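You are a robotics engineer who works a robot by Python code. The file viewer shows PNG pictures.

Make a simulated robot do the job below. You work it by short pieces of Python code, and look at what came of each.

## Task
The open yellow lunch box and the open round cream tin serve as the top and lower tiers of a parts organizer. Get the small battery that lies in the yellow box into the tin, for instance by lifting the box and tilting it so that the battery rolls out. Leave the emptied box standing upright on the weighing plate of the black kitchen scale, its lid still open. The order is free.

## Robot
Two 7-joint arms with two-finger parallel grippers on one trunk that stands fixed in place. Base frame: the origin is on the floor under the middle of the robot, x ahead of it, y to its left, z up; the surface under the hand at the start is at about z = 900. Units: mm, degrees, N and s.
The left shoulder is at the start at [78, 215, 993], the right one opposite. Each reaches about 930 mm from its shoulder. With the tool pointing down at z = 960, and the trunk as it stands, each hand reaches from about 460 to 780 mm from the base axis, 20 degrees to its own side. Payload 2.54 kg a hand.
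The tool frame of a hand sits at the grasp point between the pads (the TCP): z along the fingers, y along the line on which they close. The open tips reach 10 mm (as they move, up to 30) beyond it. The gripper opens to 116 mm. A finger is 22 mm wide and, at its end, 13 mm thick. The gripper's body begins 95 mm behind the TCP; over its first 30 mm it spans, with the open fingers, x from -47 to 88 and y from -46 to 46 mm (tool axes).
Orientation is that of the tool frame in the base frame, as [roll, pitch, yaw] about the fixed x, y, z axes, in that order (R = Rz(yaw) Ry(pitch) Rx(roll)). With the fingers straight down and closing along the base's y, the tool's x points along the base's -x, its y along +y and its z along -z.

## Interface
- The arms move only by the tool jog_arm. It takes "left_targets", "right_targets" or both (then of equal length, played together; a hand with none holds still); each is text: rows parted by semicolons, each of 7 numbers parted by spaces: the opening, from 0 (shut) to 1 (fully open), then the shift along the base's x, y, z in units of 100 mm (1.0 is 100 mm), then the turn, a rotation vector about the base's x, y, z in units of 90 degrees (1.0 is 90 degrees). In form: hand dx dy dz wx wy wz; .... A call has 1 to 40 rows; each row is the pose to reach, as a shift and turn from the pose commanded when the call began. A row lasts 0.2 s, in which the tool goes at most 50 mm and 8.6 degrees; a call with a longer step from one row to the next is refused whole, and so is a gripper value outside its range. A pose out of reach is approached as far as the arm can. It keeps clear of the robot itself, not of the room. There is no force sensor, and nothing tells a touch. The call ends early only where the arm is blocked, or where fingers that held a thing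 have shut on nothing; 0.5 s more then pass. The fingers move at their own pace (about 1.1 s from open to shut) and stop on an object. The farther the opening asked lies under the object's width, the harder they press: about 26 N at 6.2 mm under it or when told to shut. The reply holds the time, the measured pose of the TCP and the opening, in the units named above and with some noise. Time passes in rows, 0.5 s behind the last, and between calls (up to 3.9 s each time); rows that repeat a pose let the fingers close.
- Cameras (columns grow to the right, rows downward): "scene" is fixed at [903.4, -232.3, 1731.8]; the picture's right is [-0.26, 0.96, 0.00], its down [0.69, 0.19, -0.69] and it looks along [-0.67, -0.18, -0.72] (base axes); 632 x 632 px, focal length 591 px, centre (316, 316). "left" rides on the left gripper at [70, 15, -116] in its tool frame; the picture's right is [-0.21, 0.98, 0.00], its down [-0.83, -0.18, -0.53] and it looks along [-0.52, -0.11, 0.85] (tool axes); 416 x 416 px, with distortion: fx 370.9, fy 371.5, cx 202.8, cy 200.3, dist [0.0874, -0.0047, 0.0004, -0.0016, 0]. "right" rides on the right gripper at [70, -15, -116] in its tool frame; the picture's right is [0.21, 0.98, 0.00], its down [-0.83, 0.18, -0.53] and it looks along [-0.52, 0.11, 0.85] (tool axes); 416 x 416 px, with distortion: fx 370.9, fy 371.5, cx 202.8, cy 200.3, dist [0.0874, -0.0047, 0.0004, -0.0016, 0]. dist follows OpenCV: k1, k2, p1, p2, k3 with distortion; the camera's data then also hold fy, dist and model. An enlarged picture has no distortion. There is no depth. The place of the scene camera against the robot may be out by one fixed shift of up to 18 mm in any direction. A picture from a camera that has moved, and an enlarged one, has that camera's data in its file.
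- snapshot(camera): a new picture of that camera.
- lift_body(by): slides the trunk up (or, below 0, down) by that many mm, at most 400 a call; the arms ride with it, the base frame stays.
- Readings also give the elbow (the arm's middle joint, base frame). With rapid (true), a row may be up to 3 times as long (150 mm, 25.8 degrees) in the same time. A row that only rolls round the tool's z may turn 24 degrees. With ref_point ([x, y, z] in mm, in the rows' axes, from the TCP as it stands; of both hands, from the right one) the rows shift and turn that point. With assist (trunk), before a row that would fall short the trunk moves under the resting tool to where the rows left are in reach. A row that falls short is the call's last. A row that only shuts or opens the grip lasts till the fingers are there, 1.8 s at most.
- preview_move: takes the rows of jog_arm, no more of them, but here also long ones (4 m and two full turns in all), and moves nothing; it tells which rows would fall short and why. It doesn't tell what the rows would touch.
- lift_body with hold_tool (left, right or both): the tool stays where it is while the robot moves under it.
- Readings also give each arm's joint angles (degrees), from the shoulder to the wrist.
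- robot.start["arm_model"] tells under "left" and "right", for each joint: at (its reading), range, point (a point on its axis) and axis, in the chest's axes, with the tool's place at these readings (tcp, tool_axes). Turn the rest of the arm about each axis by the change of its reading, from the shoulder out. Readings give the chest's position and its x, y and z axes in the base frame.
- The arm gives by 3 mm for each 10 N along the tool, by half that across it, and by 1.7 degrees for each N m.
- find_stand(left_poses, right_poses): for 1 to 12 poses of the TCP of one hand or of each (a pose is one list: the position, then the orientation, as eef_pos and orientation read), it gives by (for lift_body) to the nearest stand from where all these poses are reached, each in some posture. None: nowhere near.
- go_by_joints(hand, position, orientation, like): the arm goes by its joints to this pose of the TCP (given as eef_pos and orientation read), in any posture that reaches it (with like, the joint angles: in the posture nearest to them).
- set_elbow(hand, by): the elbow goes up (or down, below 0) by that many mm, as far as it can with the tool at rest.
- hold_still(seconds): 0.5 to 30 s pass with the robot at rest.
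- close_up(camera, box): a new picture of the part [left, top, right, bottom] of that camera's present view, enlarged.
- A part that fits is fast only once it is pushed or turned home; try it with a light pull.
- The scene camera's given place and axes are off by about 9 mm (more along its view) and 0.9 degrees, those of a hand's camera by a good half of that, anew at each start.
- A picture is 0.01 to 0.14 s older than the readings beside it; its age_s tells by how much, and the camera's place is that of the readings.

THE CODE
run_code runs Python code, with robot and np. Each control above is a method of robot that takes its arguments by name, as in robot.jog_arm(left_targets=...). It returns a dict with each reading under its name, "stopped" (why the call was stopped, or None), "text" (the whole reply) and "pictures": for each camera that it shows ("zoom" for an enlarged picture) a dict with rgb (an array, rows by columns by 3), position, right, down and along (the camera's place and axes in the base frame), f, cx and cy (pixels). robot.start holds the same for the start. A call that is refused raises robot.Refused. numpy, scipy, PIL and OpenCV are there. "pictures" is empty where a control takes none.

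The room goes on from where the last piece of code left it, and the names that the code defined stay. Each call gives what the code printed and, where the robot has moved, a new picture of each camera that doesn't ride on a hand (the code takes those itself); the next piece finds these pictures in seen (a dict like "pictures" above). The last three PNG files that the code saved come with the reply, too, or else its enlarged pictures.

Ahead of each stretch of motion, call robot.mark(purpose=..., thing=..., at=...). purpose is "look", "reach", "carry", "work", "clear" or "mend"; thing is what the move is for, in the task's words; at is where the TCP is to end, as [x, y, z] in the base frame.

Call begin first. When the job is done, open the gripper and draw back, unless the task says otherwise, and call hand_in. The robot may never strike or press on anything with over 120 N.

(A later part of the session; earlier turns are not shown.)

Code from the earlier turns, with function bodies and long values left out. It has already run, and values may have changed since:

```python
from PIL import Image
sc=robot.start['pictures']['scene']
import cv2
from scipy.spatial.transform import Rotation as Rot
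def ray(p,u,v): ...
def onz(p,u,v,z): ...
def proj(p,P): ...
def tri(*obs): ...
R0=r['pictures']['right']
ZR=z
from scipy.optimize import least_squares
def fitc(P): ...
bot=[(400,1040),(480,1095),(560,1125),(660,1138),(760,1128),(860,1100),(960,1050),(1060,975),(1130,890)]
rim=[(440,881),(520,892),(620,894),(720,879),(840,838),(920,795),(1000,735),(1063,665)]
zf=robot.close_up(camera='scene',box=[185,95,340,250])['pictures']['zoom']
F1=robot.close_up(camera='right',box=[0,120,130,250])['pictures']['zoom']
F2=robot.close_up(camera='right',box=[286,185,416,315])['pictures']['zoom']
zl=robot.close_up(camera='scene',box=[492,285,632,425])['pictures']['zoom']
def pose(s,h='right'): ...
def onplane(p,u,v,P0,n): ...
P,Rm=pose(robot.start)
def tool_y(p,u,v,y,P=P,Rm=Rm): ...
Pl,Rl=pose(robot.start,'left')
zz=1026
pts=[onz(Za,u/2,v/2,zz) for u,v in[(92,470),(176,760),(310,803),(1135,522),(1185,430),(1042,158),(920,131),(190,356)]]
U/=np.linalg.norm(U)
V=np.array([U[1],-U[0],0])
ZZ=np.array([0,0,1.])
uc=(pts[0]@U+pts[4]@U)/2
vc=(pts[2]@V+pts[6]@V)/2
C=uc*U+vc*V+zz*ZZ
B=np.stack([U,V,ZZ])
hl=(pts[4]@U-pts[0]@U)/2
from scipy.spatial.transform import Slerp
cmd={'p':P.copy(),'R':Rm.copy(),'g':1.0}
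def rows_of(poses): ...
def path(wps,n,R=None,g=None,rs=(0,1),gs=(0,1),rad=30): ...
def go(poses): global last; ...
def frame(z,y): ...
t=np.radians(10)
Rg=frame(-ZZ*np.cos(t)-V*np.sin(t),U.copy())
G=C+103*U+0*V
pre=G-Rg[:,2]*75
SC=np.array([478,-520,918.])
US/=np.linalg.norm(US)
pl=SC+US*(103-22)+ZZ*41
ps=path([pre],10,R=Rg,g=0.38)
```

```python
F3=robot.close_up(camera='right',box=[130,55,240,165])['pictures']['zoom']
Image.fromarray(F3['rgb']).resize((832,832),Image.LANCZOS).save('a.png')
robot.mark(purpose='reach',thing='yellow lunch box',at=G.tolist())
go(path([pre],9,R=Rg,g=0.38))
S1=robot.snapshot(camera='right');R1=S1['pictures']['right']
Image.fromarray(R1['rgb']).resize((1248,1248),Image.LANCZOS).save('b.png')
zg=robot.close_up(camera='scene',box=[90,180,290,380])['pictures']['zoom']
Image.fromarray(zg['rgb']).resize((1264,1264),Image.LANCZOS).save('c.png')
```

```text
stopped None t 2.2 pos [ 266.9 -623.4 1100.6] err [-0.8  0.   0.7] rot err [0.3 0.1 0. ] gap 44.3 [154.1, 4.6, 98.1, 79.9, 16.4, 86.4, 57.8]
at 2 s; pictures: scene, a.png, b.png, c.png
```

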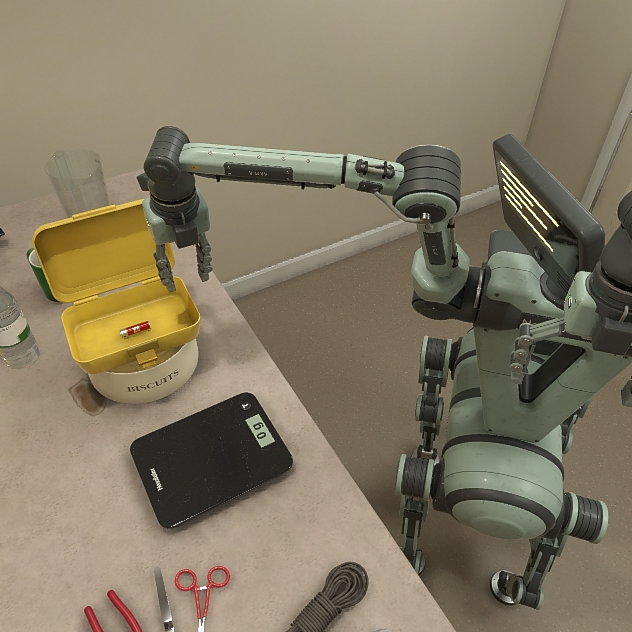

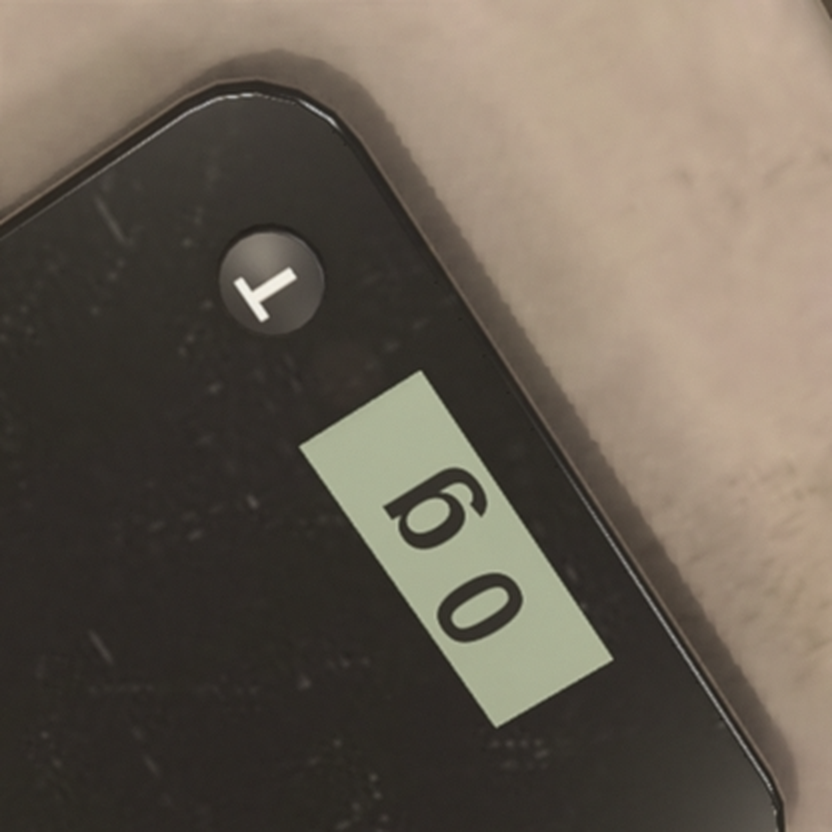

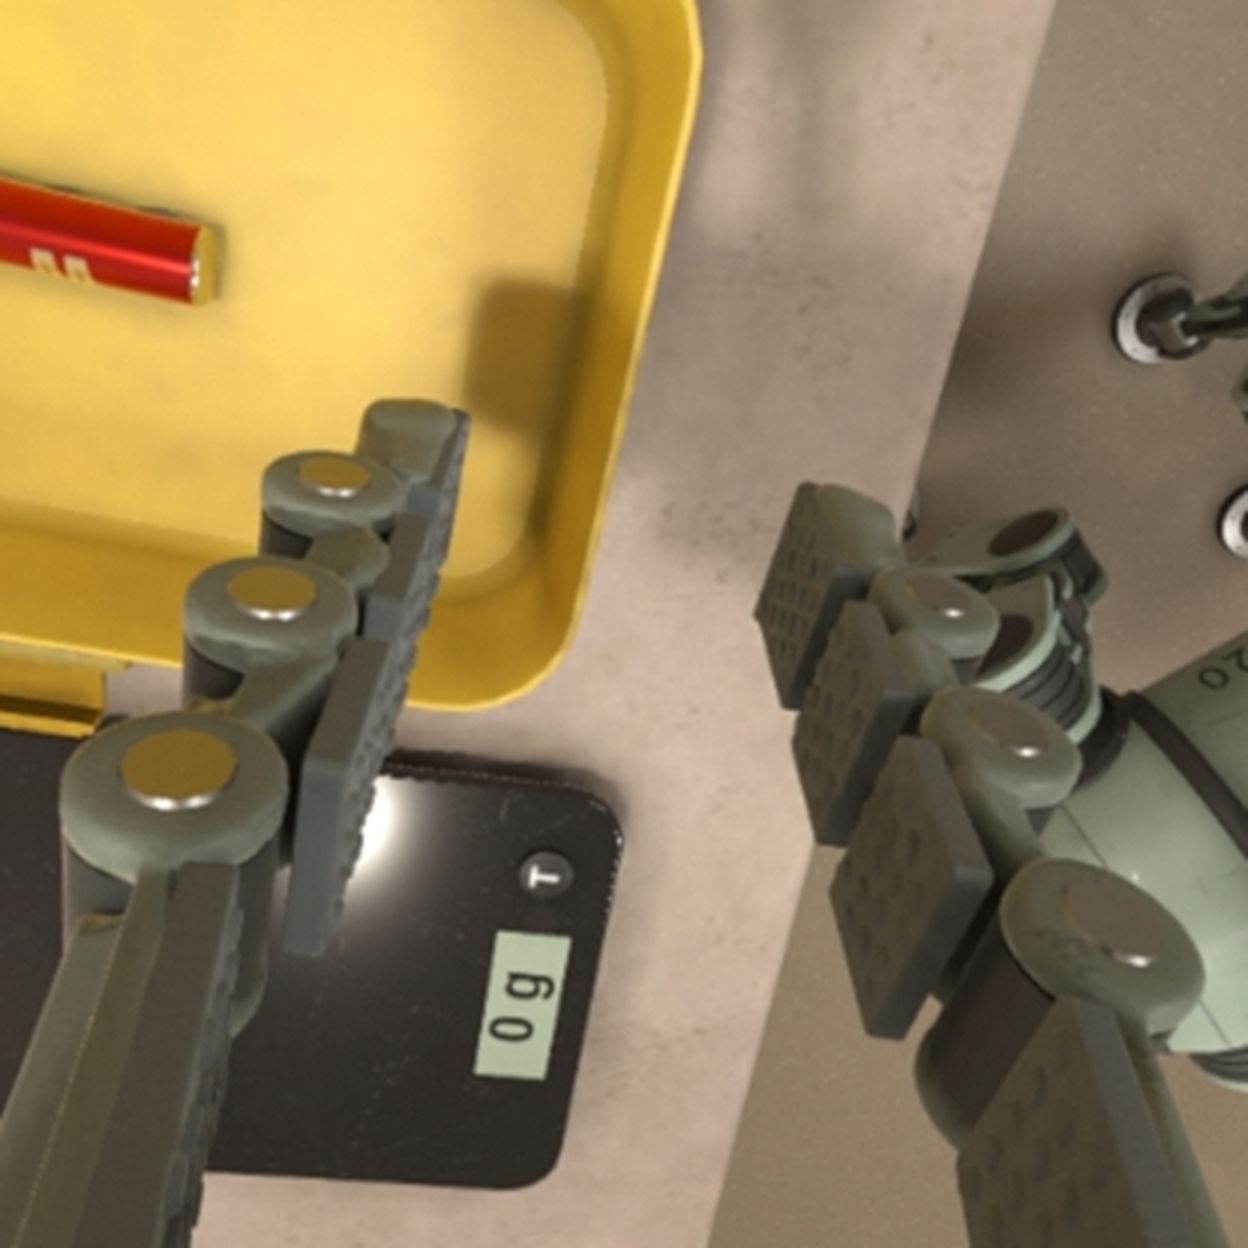

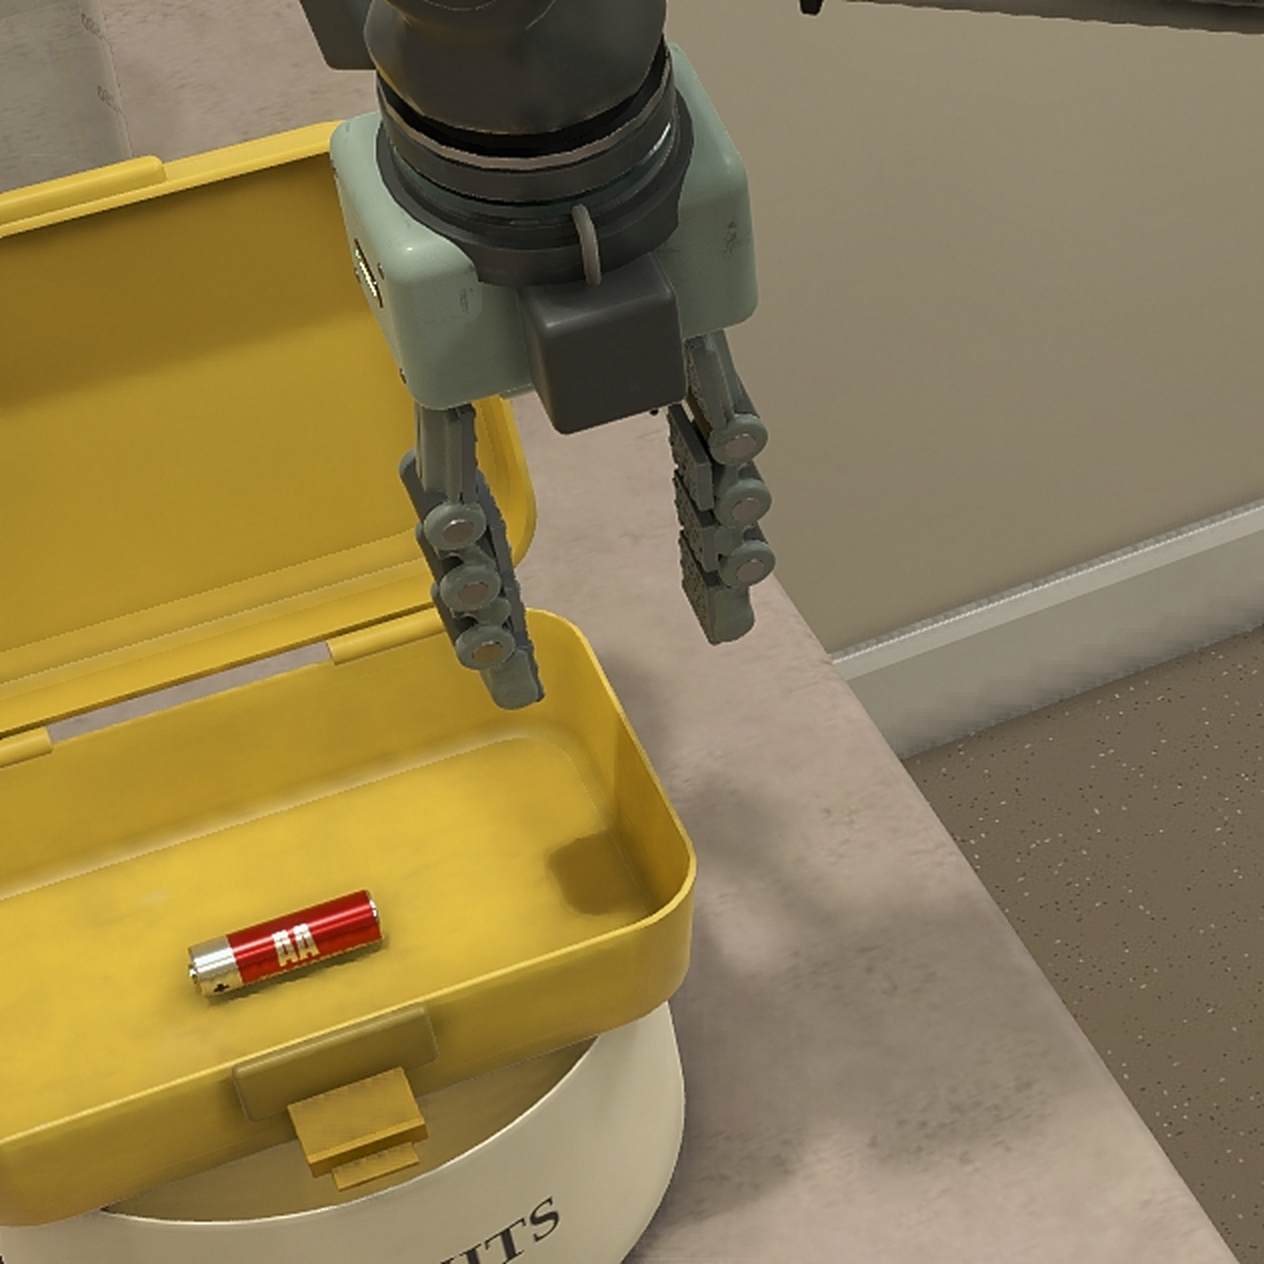

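```python
def cu(cam,box):
    s=robot.close_up(camera=cam,box=box);p=s['pictures']['zoom'];p['cam']=cam
    return p
H1=cu('right',[120,260,230,370]);H2=cu('right',[80,100,320,340]);H3=cu('right',[0,0,250,250])
Image.fromarray(np.hstack([H1['rgb'],H3['rgb']])).resize((1664,832),Image.LANCZOS).save('a.png')
Image.fromarray(H2['rgb']).resize((1248,1248),Image.LANCZOS).save('b.png')
zh=cu('scene',[135,215,235,315])
Image.fromarray(zh['rgb']).resize((1264,1264),Image.LANCZOS).save('c.png')
print(S1['text']);print(H1['position'],H2['position'],H3['position'],R1['position'])
```

```text
taken
[ 240.6 -666.8 1225.6] [ 240.6 -666.8 1225.6] [ 240.6 -666.8 1225.6] [ 240.6 -666.8 1225.6]
at 2 s; pictures: a.png, b.png, c.png
```

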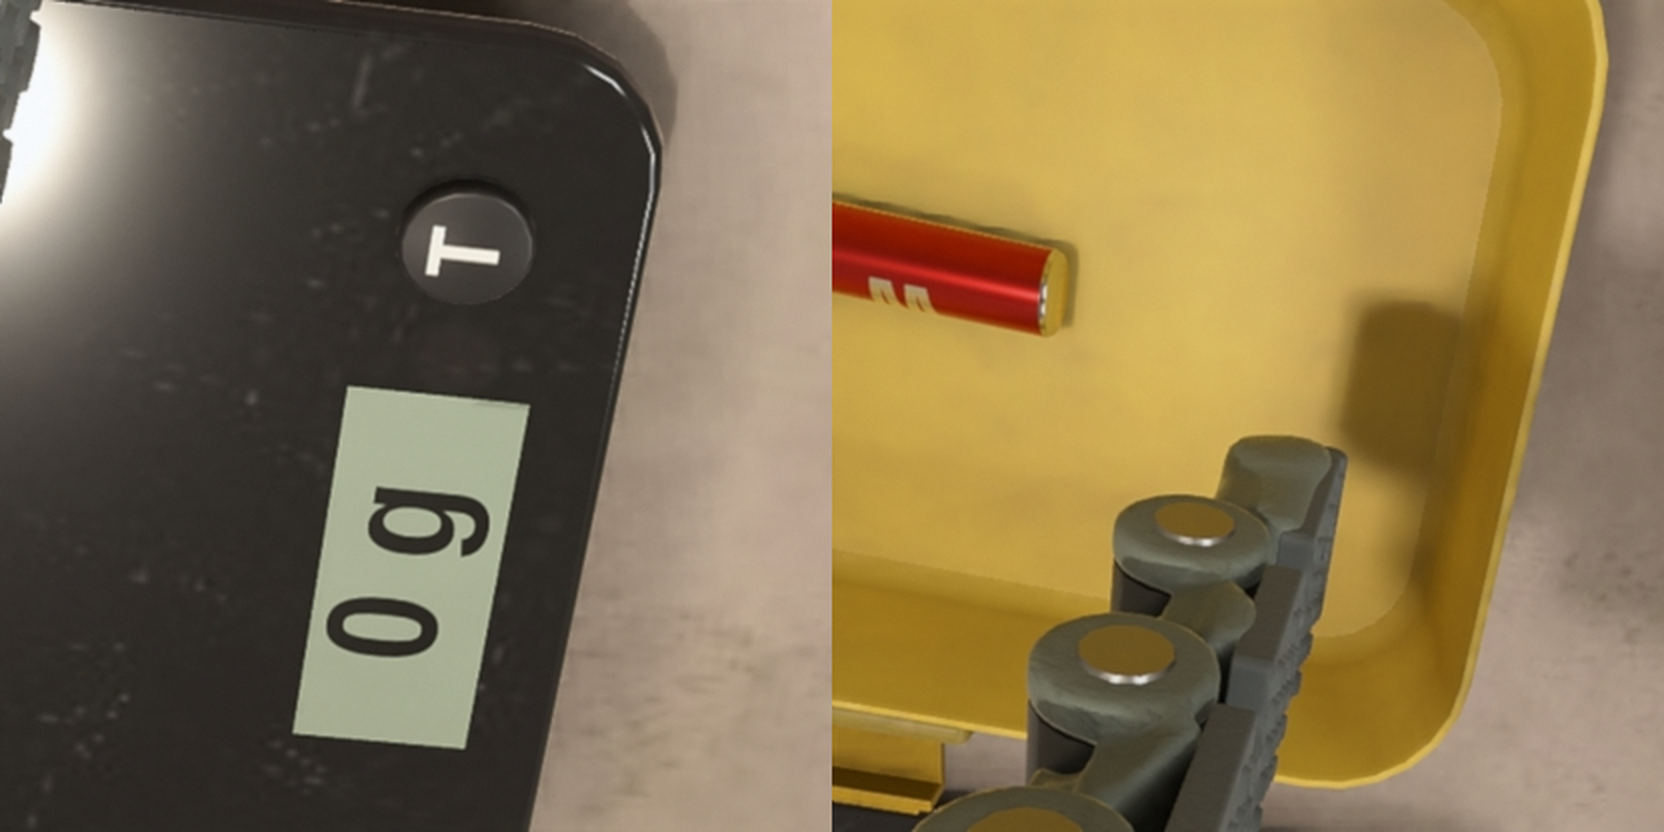

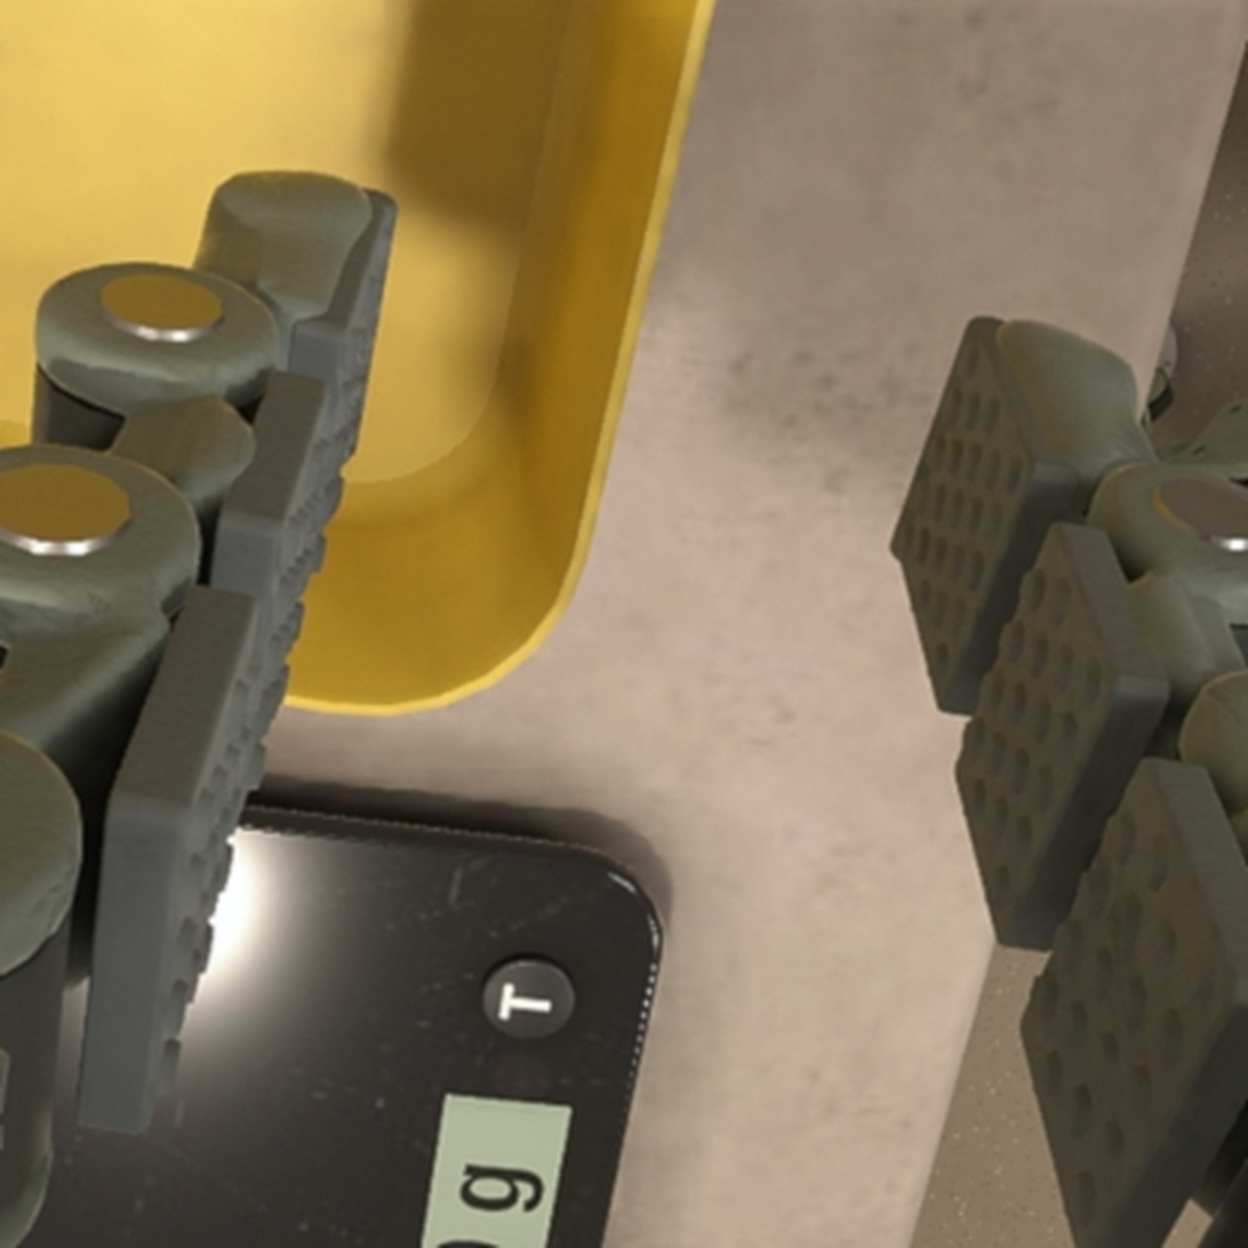

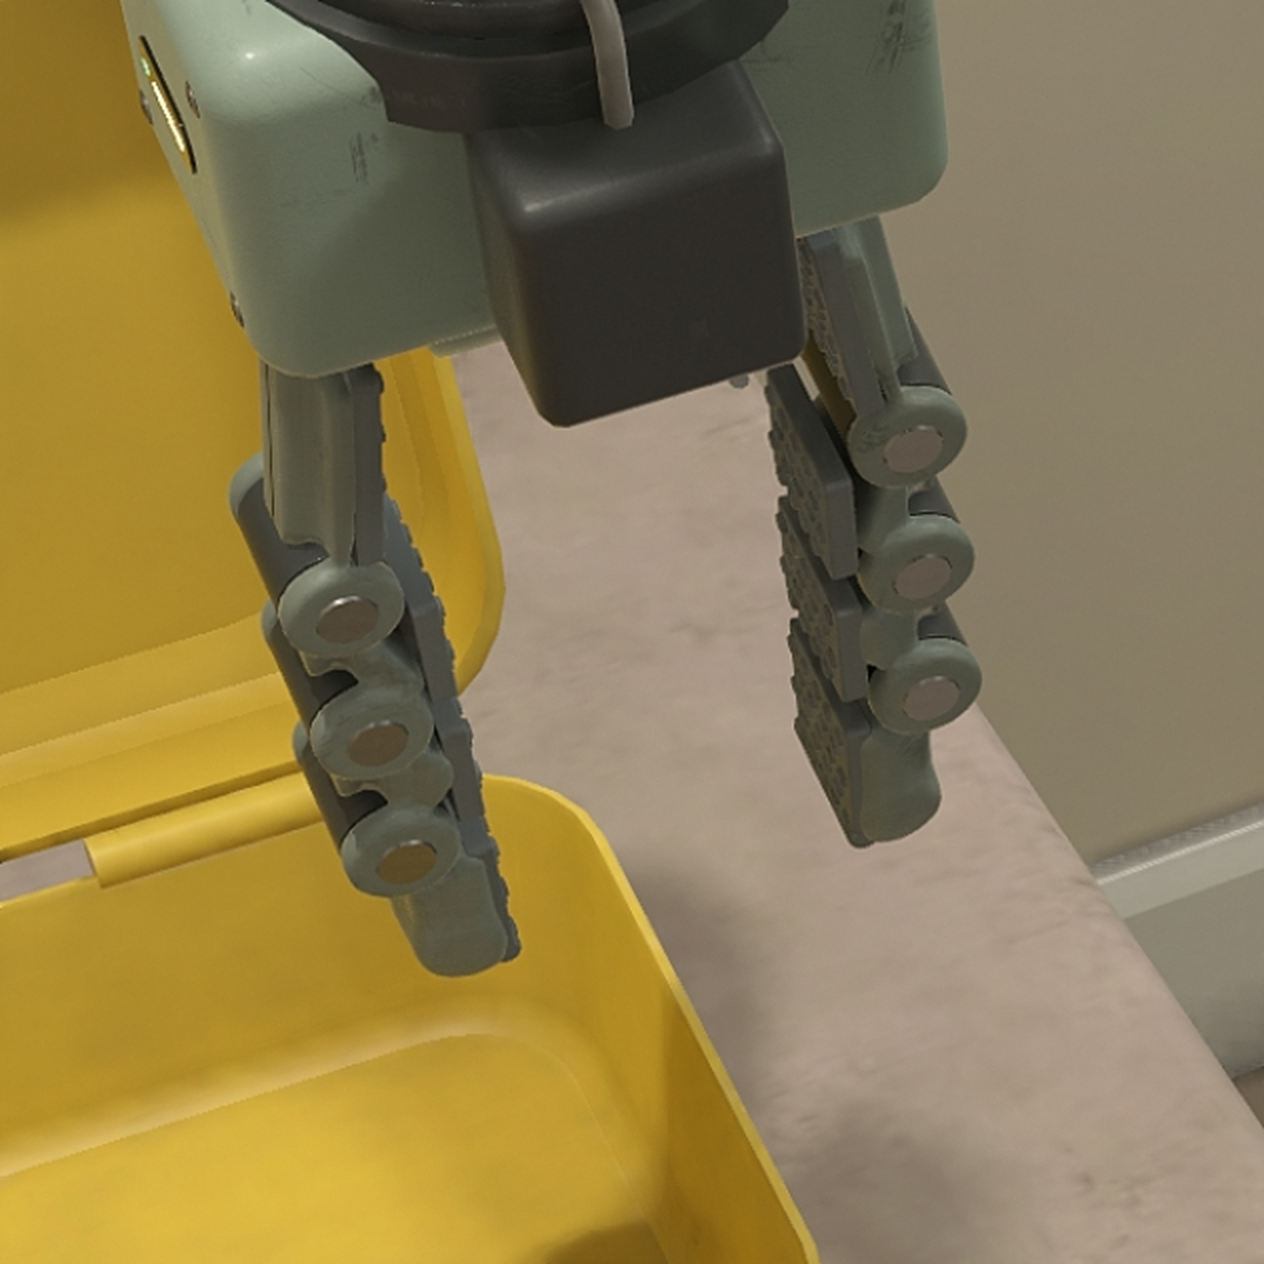

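```python
par={};prior={}
def addp(n,v,s=None):
    par[n]=np.atleast_1d(np.array(v,float))
    if s is not None: prior[n]=(par[n].copy(),np.array(s,float))
addp('sc',np.zeros(6),[10,10,10,.8,.8,.8]);addp('rc',np.zeros(6),[4,4,4,.5,.5,.5])
poses={}
def addpose(k,s,h='right',zt=None):
    poses[k]=(*pose(s,h),s[h+'_finger_gap']);addp('pose'+k,np.zeros(6),[.4,.4,.4,.1,.1,.1])
    addp('zt'+k,[10 if zt is None else zt],[.7 if zt is None else 10])
addpose('0',robot.start);addpose('L',robot.start,'left');addpose('1',last,zt=27)
addp('pad',[10.5,0.7,0.5],[.7,.5,.7]);addp('pin',[13,11,26,48,70],[3,3,8,8,8])
def tp(k,q):
    p,R,g=poses[k];d=q['pose'+k];return p+d[:3],Rot.from_rotvec(d[3:],degrees=True).as_matrix()@R,g
def corr(pic,k=None,q=None):
    q=par if q is None else q
    A=np.stack([pic['right'],pic['down'],pic['along']],1);o=np.array(pic['position'],float)
    d=q['sc'] if k is None else q['rc']
    o=o+A@d[:3];A=A@Rot.from_rotvec(d[3:],degrees=True).as_matrix()
    if k is not None and k in poses:
        p0,R0_,_=poses[k];p,R,_=tp(k,q);D=R@R0_.T;o=p+D@(o-p0);A=D@A
    out=dict(pic);out.update(position=o,right=A[:,0],down=A[:,1],along=A[:,2]);return out
obs=[]
def W(n):return lambda q:q[n]
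def tipc(k,sx,sy):
    def f(q):
        p,R,g=tp(k,q);return p+R@[sx*q['pad'][0],sy*(g/2+q['pad'][2]),q['zt'+k][0]-q['pad'][1]]
    return f
def pinc(k,sx,sy,i):
    def f(q):
        p,R,g=tp(k,q);return p+R@[sx*q['pin'][0],sy*(g/2+q['pin'][1]),q['zt'+k][0]-q['pin'][2+i]]
    return f
def ob(pic,k,uv,s,fn,sig=0.4):obs.append((pic,k,np.array(uv)/s,fn,sig))
def wp(n,lst,sig=0.3):
    addp(n,tri(*[(corr(p,k),uv[0]/s,uv[1]/s) for p,k,uv,s in lst])[0])
    for p,k,uv,s in lst:ob(p,k,uv,s,W(n),sig)
wp('d1',[(Zb,None,(868,331),2),(F3,'0',(299,447),2),(H1,'1',(348,386),2)])
wp('d2',[(Zb,None,(956,293),2),(F3,'0',(421,370),2),(H1,'1',(530,405),2)])
wp('d3',[(Zb,None,(1065,473),2),(F3,'0',(614,659),2),(H1,'1',(465,749),2)])
wp('d4',[(Zb,None,(975,517),2),(F3,'0',(497,728),2),(H1,'1',(293,733),2)])
wp('T',[(Zb,None,(884,231),2),(F3,'0',(294,273),2),(H1,'1',(499,258),2)])
wp('H',[(Zb,None,(315,791),2),(F1,'0',(611,520),2)],.6)
wp('latch',[(Za,None,(838,822),2),(ZR,'0',(92,678),2)],1.5)
wp('batend',[(Za,None,(783,512),2),(H3,'1',(1054-832,292),2)],.6)
wp('ring1',[(sc,None,(186,580),1),(R0,'0',(293,520),2)],1.5)
wp('ring2',[(sc,None,(218,576),1),(R0,'0',(347,514),2)],1.5)
ob(F1,'0',(279,112),2,tipc('0',1,-1));ob(F1,'0',(279,478),2,tipc('0',-1,-1))
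ob(F2,'0',(1358-832,110),2,tipc('0',1,1));ob(F2,'0',(1200-832,405),2,tipc('0',-1,1))
ob(zf,None,(349,977),2,tipc('0',1,-1),.6);ob(zf,None,(298,1055),2,tipc('0',-1,-1),.6);ob(zf,None,(977,1175),2,tipc('0',-1,1),.6)
for i,uv in enumerate([(209,909),(187,784),(166,651)]):ob(zf,None,uv,2,pinc('0',-1,-1,i))
for i,uv in enumerate([(1049,1054),(1053,929),(1058,797)]):ob(zf,None,uv,2,pinc('0',-1,1,i))
for i,uv in enumerate([(220,759),(262,638),(306,512)]):ob(zl,None,uv,2,pinc('L',-1,-1,i))
for i,uv in enumerate([(405,862),(377,742),(347,620)]):ob(zh,None,uv,2,pinc('1',-1,-1,i))
for i,uv in enumerate([(931,698),(922,576),(913,449)]):ob(zh,None,uv,2,pinc('1',-1,1,i))
ob(zh,None,(520,960),2,tipc('1',-1,-1),.6);ob(zh,None,(852,848),2,tipc('1',-1,1),.6);ob(zh,None,(794,728),2,tipc('1',1,1),.6)
ob(H2,'1',(397,195),3,tipc('1',1,-1));ob(H2,'1',(972,315),3,tipc('1',1,1));ob(H2,'1',(890,550),3,tipc('1',-1,1))
for i,uv in enumerate([(334,474),(271,589),(179,763)]):ob(R1,'1',np.array(uv)-1,3,pinc('1',1,-1,i))
for i,uv in enumerate([(936,594),(1004,723),(1117,921)]):ob(R1,'1',np.array(uv)-1,3,pinc('1',1,1,i))
extra=[lambda q:[(q[a][2]-q['d1'][2])/.3 for a in('d2','d3','d4','H')]]
def solve():
    names=list(par);sz=np.cumsum([0]+[len(par[n]) for n in names])
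    un=lambda x:{n:x[sz[i]:sz[i+1]] for i,n in enumerate(names)}
    def res(x):
        q=un(x);r=[]
        for pic,k,uv,fn,sig in obs:
            c=corr(pic,k,q);X=fn(q);r+=list((proj(c,X)[0]-uv)*((X-c['position'])@c['along'])/c['f']/sig)
        for n,(m,s) in prior.items():r+=list((q[n]-m)/s)
        for e in extra:r+=e(q)
        return np.array(r)
    s=least_squares(res,np.concatenate([par[n] for n in names]),loss='soft_l1',x_scale='jac',max_nfev=40)
    par.update(un(s.x));sd=un(np.sqrt(np.diag(np.linalg.pinv(s.jac.T@s.jac))))
    print('rms',np.sqrt((s.fun**2).mean()),'max',np.abs(s.fun).max())
    for n in names:print(n,np.round(par[n],2).tolist(),sd[n])
    return s
s=solve()
```

```text
rms 0.6184277741836632 max 2.7355697270464763
sc [2.12, 1.07, -7.32, 0.31, 0.07, -0.34] [2.3 2.7 1.6 0.2 0.2 0.1]
rc [-3.13, -5.43, 4.32, -0.09, 0.36, -0.28] [0.4 0.7 1.  0.2 0.1 0.1]
pose0 [-0.06, -0.14, 0.18, -0.06, -0.03, -0.01] [0.4 0.4 0.4 0.1 0.1 0.1]
zt0 [9.48] [0.8]
poseL [0.07, -0.06, -0.08, 0.03, -0.0, 0.0] [0.4 0.4 0.4 0.1 0.1 0.1]
ztL [10.26] [0.7]
pose1 [-0.02, 0.2, -0.1, 0.02, 0.01, 0.06] [0.4 0.4 0.4 0.1 0.1 0.1]
zt1 [29.44] [1.]
pad [11.3, 0.74, 0.71] [0.2 0.5 0.2]
pin [12.86, 13.15, 28.15, 52.03, 76.1] [0.5 0.2 0.8 0.8 0.8]
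d1 [400.09, -485.99, 918.54] [0.8 0.6 1.6]
d2 [383.07, -468.89, 918.5] [0.9 0.6 1.6]
d3 [425.37, -426.26, 918.54] [0.9 0.7 1.6]
d4 [442.62, -443.17, 918.45] [0.9 0.7 1.6]
T [371.48, -491.82, 920.74] [0.8 0.7 1.6]
H [549.94, -563.53, 918.5] [1.  1.  1.6]
latch [391.82, -633.67, 1004.76] [1.3 1.5 2.5]
batend [308.68, -689.32, 995.67] [0.7 0.8 1.6]
ring1 [658.65, -479.06, 902.11] [1.5 1.5 2.8]
ring2 [642.03, -437.71, 903.07] [1.5 1.5 2.8]
at 2 s; pictures: none, as the robot has not moved
```

```python
cZa,cZb,cZc,cH3,cH2,cZR=corr(Za),corr(Zb),corr(Zc),corr(H3,'1'),corr(H2,'1'),corr(ZR,'0')
uv=lambda X:(B@(X-C))[:2]
for zz in(1022,1026,1030):
    print(zz,'scene',[uv(onz(cZa,u/2,v/2,zz)) for u,v in[(92,470),(176,760),(310,803),(1135,522),(1185,430),(1042,158),(920,131),(190,356)]])
    print('  H3 end',[uv(onz(cH3,(u-832)/2,v/2,zz)) for u,v in[(1608,60),(1470,680)]],'front',[uv(onz(cH3,(u-832)/2,v/2,zz)) for u,v in[(1000,740),(1290,783)]],'ZR front',[uv(onz(cZR,u/2,v/2,zz)) for u,v in[(0,423),(245,256)]])
for zz in(986,989,992):
    print(zz,'floor',[uv(onz(cZa,u/2,v/2,zz)) for u,v in[(205,590),(262,790),(1042,330),(1120,510),(260,515),(950,291)]],[uv(onz(cH3,(u-832)/2,v/2,zz)) for u,v in[(1502,110),(1408,580),(840,550),(1100,598)]])
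print('bot',fitc(np.array([onz(cZa,u/2,v/2,902) for u,v in bot])))
for zz in(982,986,990):
    c,_=fitc(np.array([onz(cZa,x/2,y/2,zz) for x,y in rim]))
    print(zz,c,[round(float(np.linalg.norm(onz(cZR,x/2,y/2,zz)[:2]-c[:2])-c[2]),1) for x,y in[(246,265),(215,380),(135,510),(60,583)]])
sp=[onz(cZb,u/2,v/2,918.5) for u,v in[(150,457),(840,153),(940,183),(1178,570),(1150,657),(380,1040),(297,1017),(102,540)]]
US=(sp[1]-sp[0])+(sp[4]-sp[5]);US/=np.linalg.norm(US);VS=np.array([US[1],-US[0],0])
SC=np.mean([sp[i]@US for i in(2,3,6,7)])*US+np.mean([sp[i]@VS for i in(0,1,4,5)])*VS+918.5*ZZ
BS=np.stack([US,VS,ZZ]);print(SC,np.round(US,3).tolist(),[BS@(p-SC) for p in sp+[par['T'],par['d1'],par['d3'],par['H'],onz(cZb,868/2,237/2,920.7)]])
```

```text
1022 scene [array([-103.6,  -50.3]), array([-102.8,   40. ]), array([-81.1,  63.1]), array([89.9, 61.7]), array([108. ,  40.4]), array([106.8, -56.6]), array([ 84.6, -77.7]), array([-78.5, -76.3])]
  H3 end [array([106.5, -53.6]), array([107.5,  44.1])] front [array([31.2, 71.2]), array([80.7, 69.7])] ZR front [array([36.5, 66.5]), array([79. , 66.5])]
1026 scene [array([-103.2,  -45.8]), array([-102.4,   44. ]), array([-80.8,  67. ]), array([89.2, 65.6]), array([107.2,  44.4]), array([106.1, -52.1]), array([ 84. , -73.1]), array([-78.2, -71.7])]
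  H3 end [array([106. , -53.3]), array([107. ,  42.4])] front [array([32.3, 69. ]), array([80.8, 67.5])] ZR front [array([38.8, 66.7]), array([80.7, 66.7])]
1030 scene [array([-102.8,  -41.3]), array([-102.,   48.]), array([-80.5,  70.9]), array([88.5, 69.5]), array([106.5,  48.4]), array([105.3, -47.5]), array([ 83.3, -68.4]), array([-78., -67.])]
  H3 end [array([105.6, -53. ]), array([106.6,  40.8])] front [array([33.4, 66.7]), array([80.9, 65.3])] ZR front [array([41. , 66.9]), array([82.5, 66.9])]
986 floor [array([-91.7, -42.7]), array([-91.8,  20.3]), array([ 96. , -40.8]), array([94.2, 21.9]), array([-76.5, -60.3]), array([ 80.8, -62.6])] [array([ 94.6, -44.9]), array([95.2, 40.9]), array([-10.6,  57. ]), array([37.7, 56.7])]
989 floor [array([-91.4, -39.6]), array([-91.6,  23.3]), array([ 95.5, -37.6]), array([93.7, 24.8]), array([-76.3, -57.1]), array([ 80.3, -59.4])] [array([ 94.5, -44.8]), array([95.1, 39.9]), array([-9.4, 55.8]), array([38.3, 55.5])]
992 floor [array([-91.2, -36.4]), array([-91.4,  26.2]), array([ 95. , -34.4]), array([93.2, 27.7]), array([-76.1, -53.8]), array([ 79.9, -56.1])] [array([ 94.4, -44.7]), array([94.9, 38.9]), array([-8.2, 54.6]), array([38.9, 54.3])]
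bot (array([ 319.3, -712.4,   94.2]), np.float64(0.9554479142028356))
982 [ 314.4 -716.8   97.8] [1.3, 2.0, 2.3, 2.9]
986 [ 317.6 -714.2   97.3] [-0.1, -0.1, -0.6, -0.6]
990 [ 320.7 -711.6   96.8] [-1.3, -2.0, -3.5, -4.0]
[ 473.7 -516.4  918.5] [-0.711, 0.703, 0.0] [array([-92.1, -83.2,   0. ]), array([ 90.9, -83.9,   0. ]), array([109.1, -62.5,   0. ]), array([108.9,  66.9,   0. ]), array([92.4, 83.9,  0. ]), array([-95. ,  83.2,   0. ]), array([-108.8,   69.4,    0. ]), array([-109.2,  -66.6,    0. ]), array([ 89.9, -54.5,   2.2]), array([ 73.7, -30.2,   0. ]), array([97.7, 30. ,  0. ]), array([-87.4,  20.1,  -0. ]), array([ 85.4, -54.8,   2.2])]
at 2 s; pictures: none, as the robot has not moved
```

```python
C=C+1.8*U-3*V;C[2]=1026.4
U=U-0.009*V;U/=np.linalg.norm(U);V=np.array([U[1],-U[0],0]);B=np.stack([U,V,ZZ])
Rg=frame(-ZZ*np.cos(t)-V*np.sin(t),U.copy())
tip=C+103.6*U-10*V;tip[2]=1001.0
G=tip-29*Rg[:,2]
print(G)
robot.mark(purpose='reach',thing='yellow lunch box',at=G.tolist())
ps=path([G],6,R=Rg,g=0.2)
go(ps+[(G,Rg,0.0)]);S2=last
R2=robot.snapshot(camera='right')['pictures']['right']
Image.fromarray(R2['rgb']).resize((1248,1248),Image.LANCZOS).save('b.png')
z2=cu('scene',[20,190,240,410])
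Image.fromarray(z2['rgb']).resize((1264,1264),Image.LANCZOS).save('c.png')
```

```text
[ 249.8 -636.3 1029.6]
stopped None t 4.9 pos [ 250.  -638.4 1030.4] err [ 0.2 -2.1  0.8] rot err [-0.9 -0.8 -0. ] gap 5.0 [152.4, 5.9, 98.3, 90.1, 19.3, 74.0, 53.9]
at 5 s; pictures: scene, b.png, c.png
```

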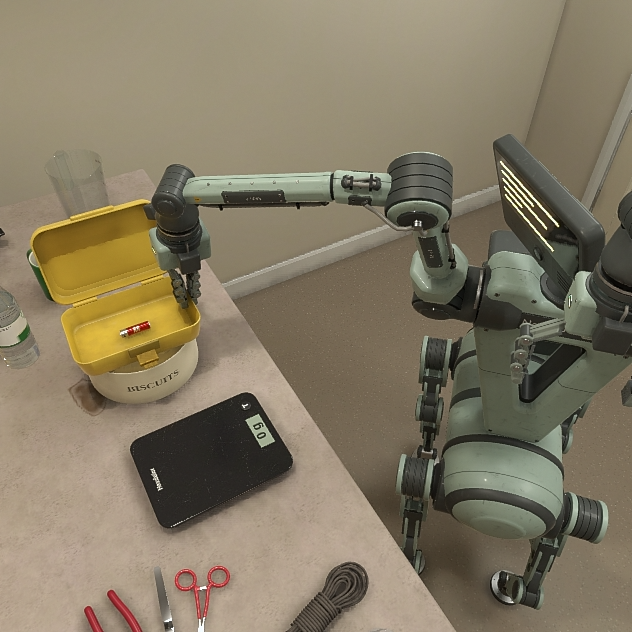

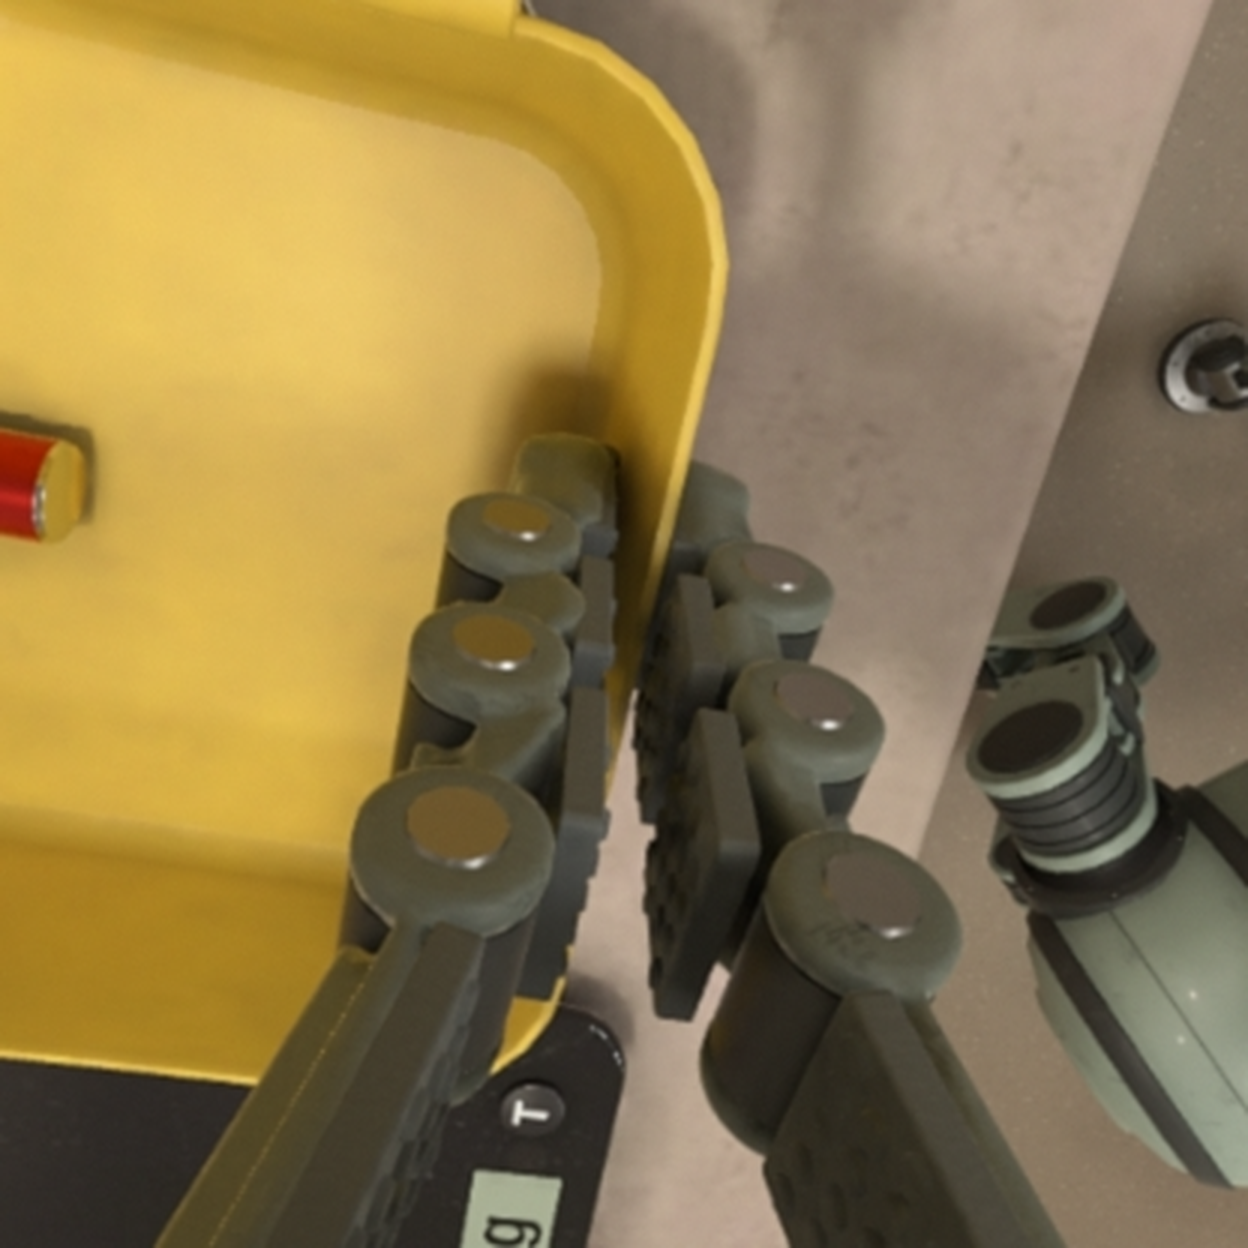

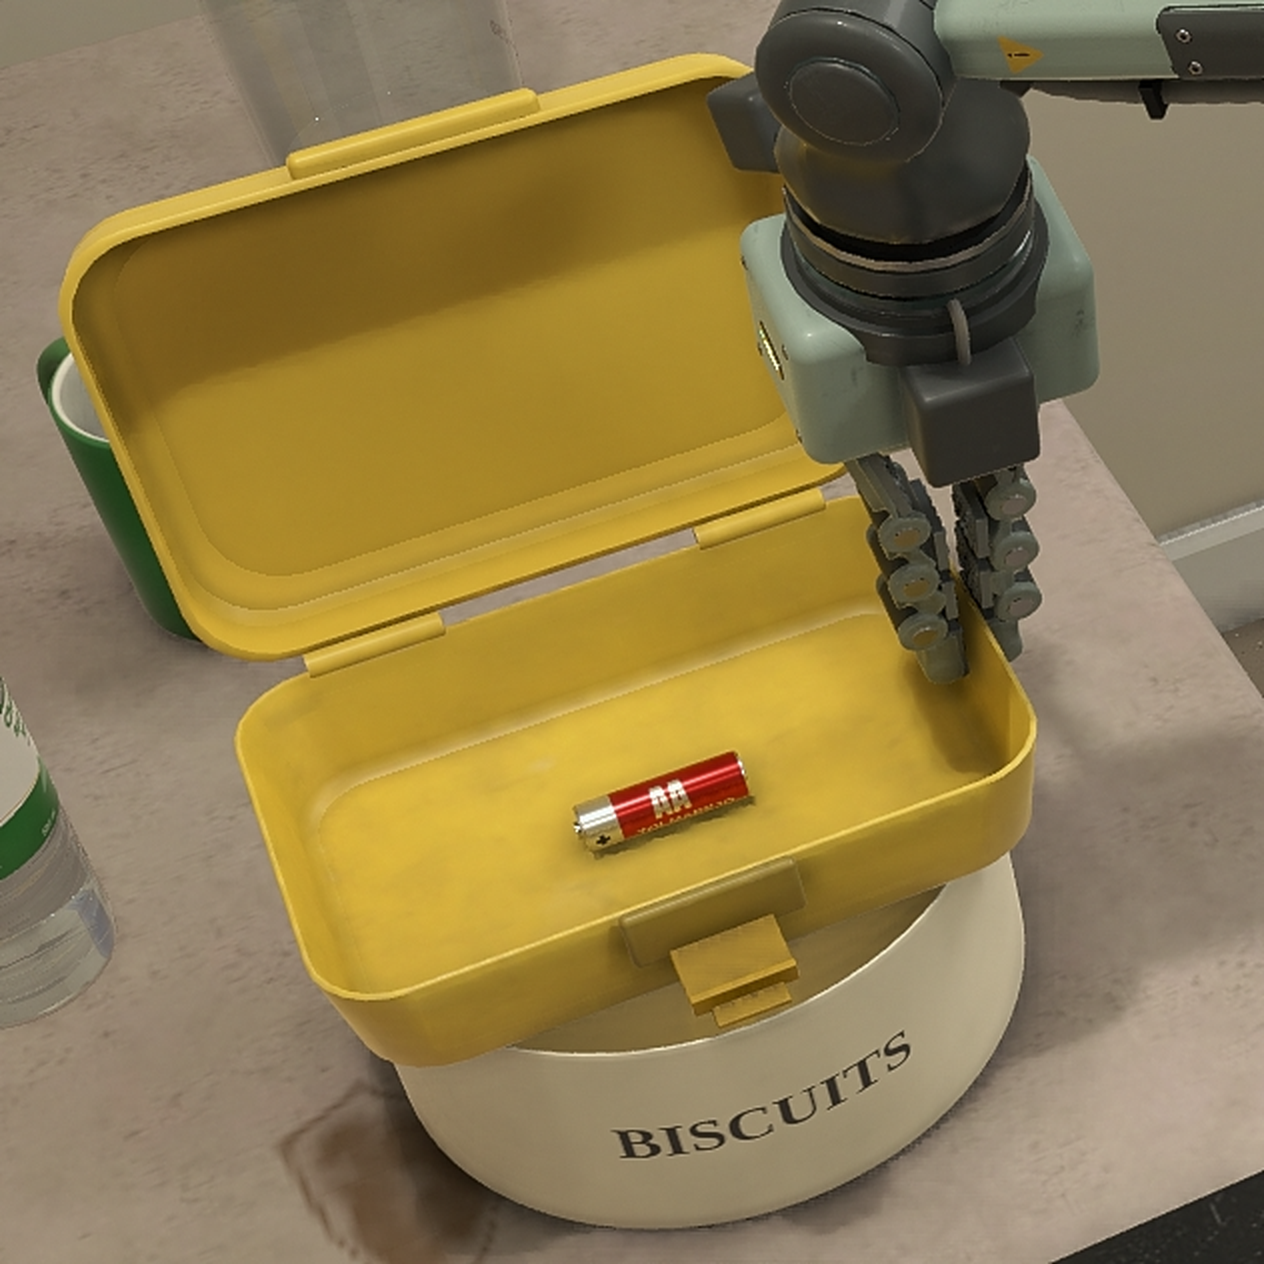

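```python
def rrect(a,b,r,z,n=12):
    P=[]
    for sx,sy,a0 in((1,1,0),(-1,1,90),(-1,-1,180),(1,-1,270)):
        for th in np.radians(np.linspace(a0,a0+90,n)):P.append([sx*(a-r)+r*np.cos(th),sy*(b-r)+r*np.sin(th),z])
    return np.array(P)
def draw(pic,curves,s=2):
    im=np.array(Image.fromarray(pic['rgb']).resize((pic['rgb'].shape[1]*s,pic['rgb'].shape[0]*s),Image.LANCZOS))
    for X,col in curves:cv2.polylines(im,[(proj(pic,X)*s*16).astype(np.int32)],True,col,1,cv2.LINE_AA,4)
    return im
cur=[(C+rrect(104.7,69.5,24,0)@B,(255,0,0))]
for dz in(10,20,30,36):
    d=dz*np.tan(np.radians(8));cur.append((C+rrect(104.7-d,69.5-d,24-d,-dz)@B,(0,0,255)))
Image.fromarray(draw(cZa,cur)).save('a.png')
H4=cu('right',[165,130,265,230]);Image.fromarray(H4['rgb']).resize((1248,1248),Image.LANCZOS).save('b.png')
z3=cu('scene',[140,260,245,365]);Image.fromarray(z3['rgb']).resize((1264,1264),Image.LANCZOS).save('c.png')
```

```text
at 5 s; pictures: a.png, b.png, c.png
```

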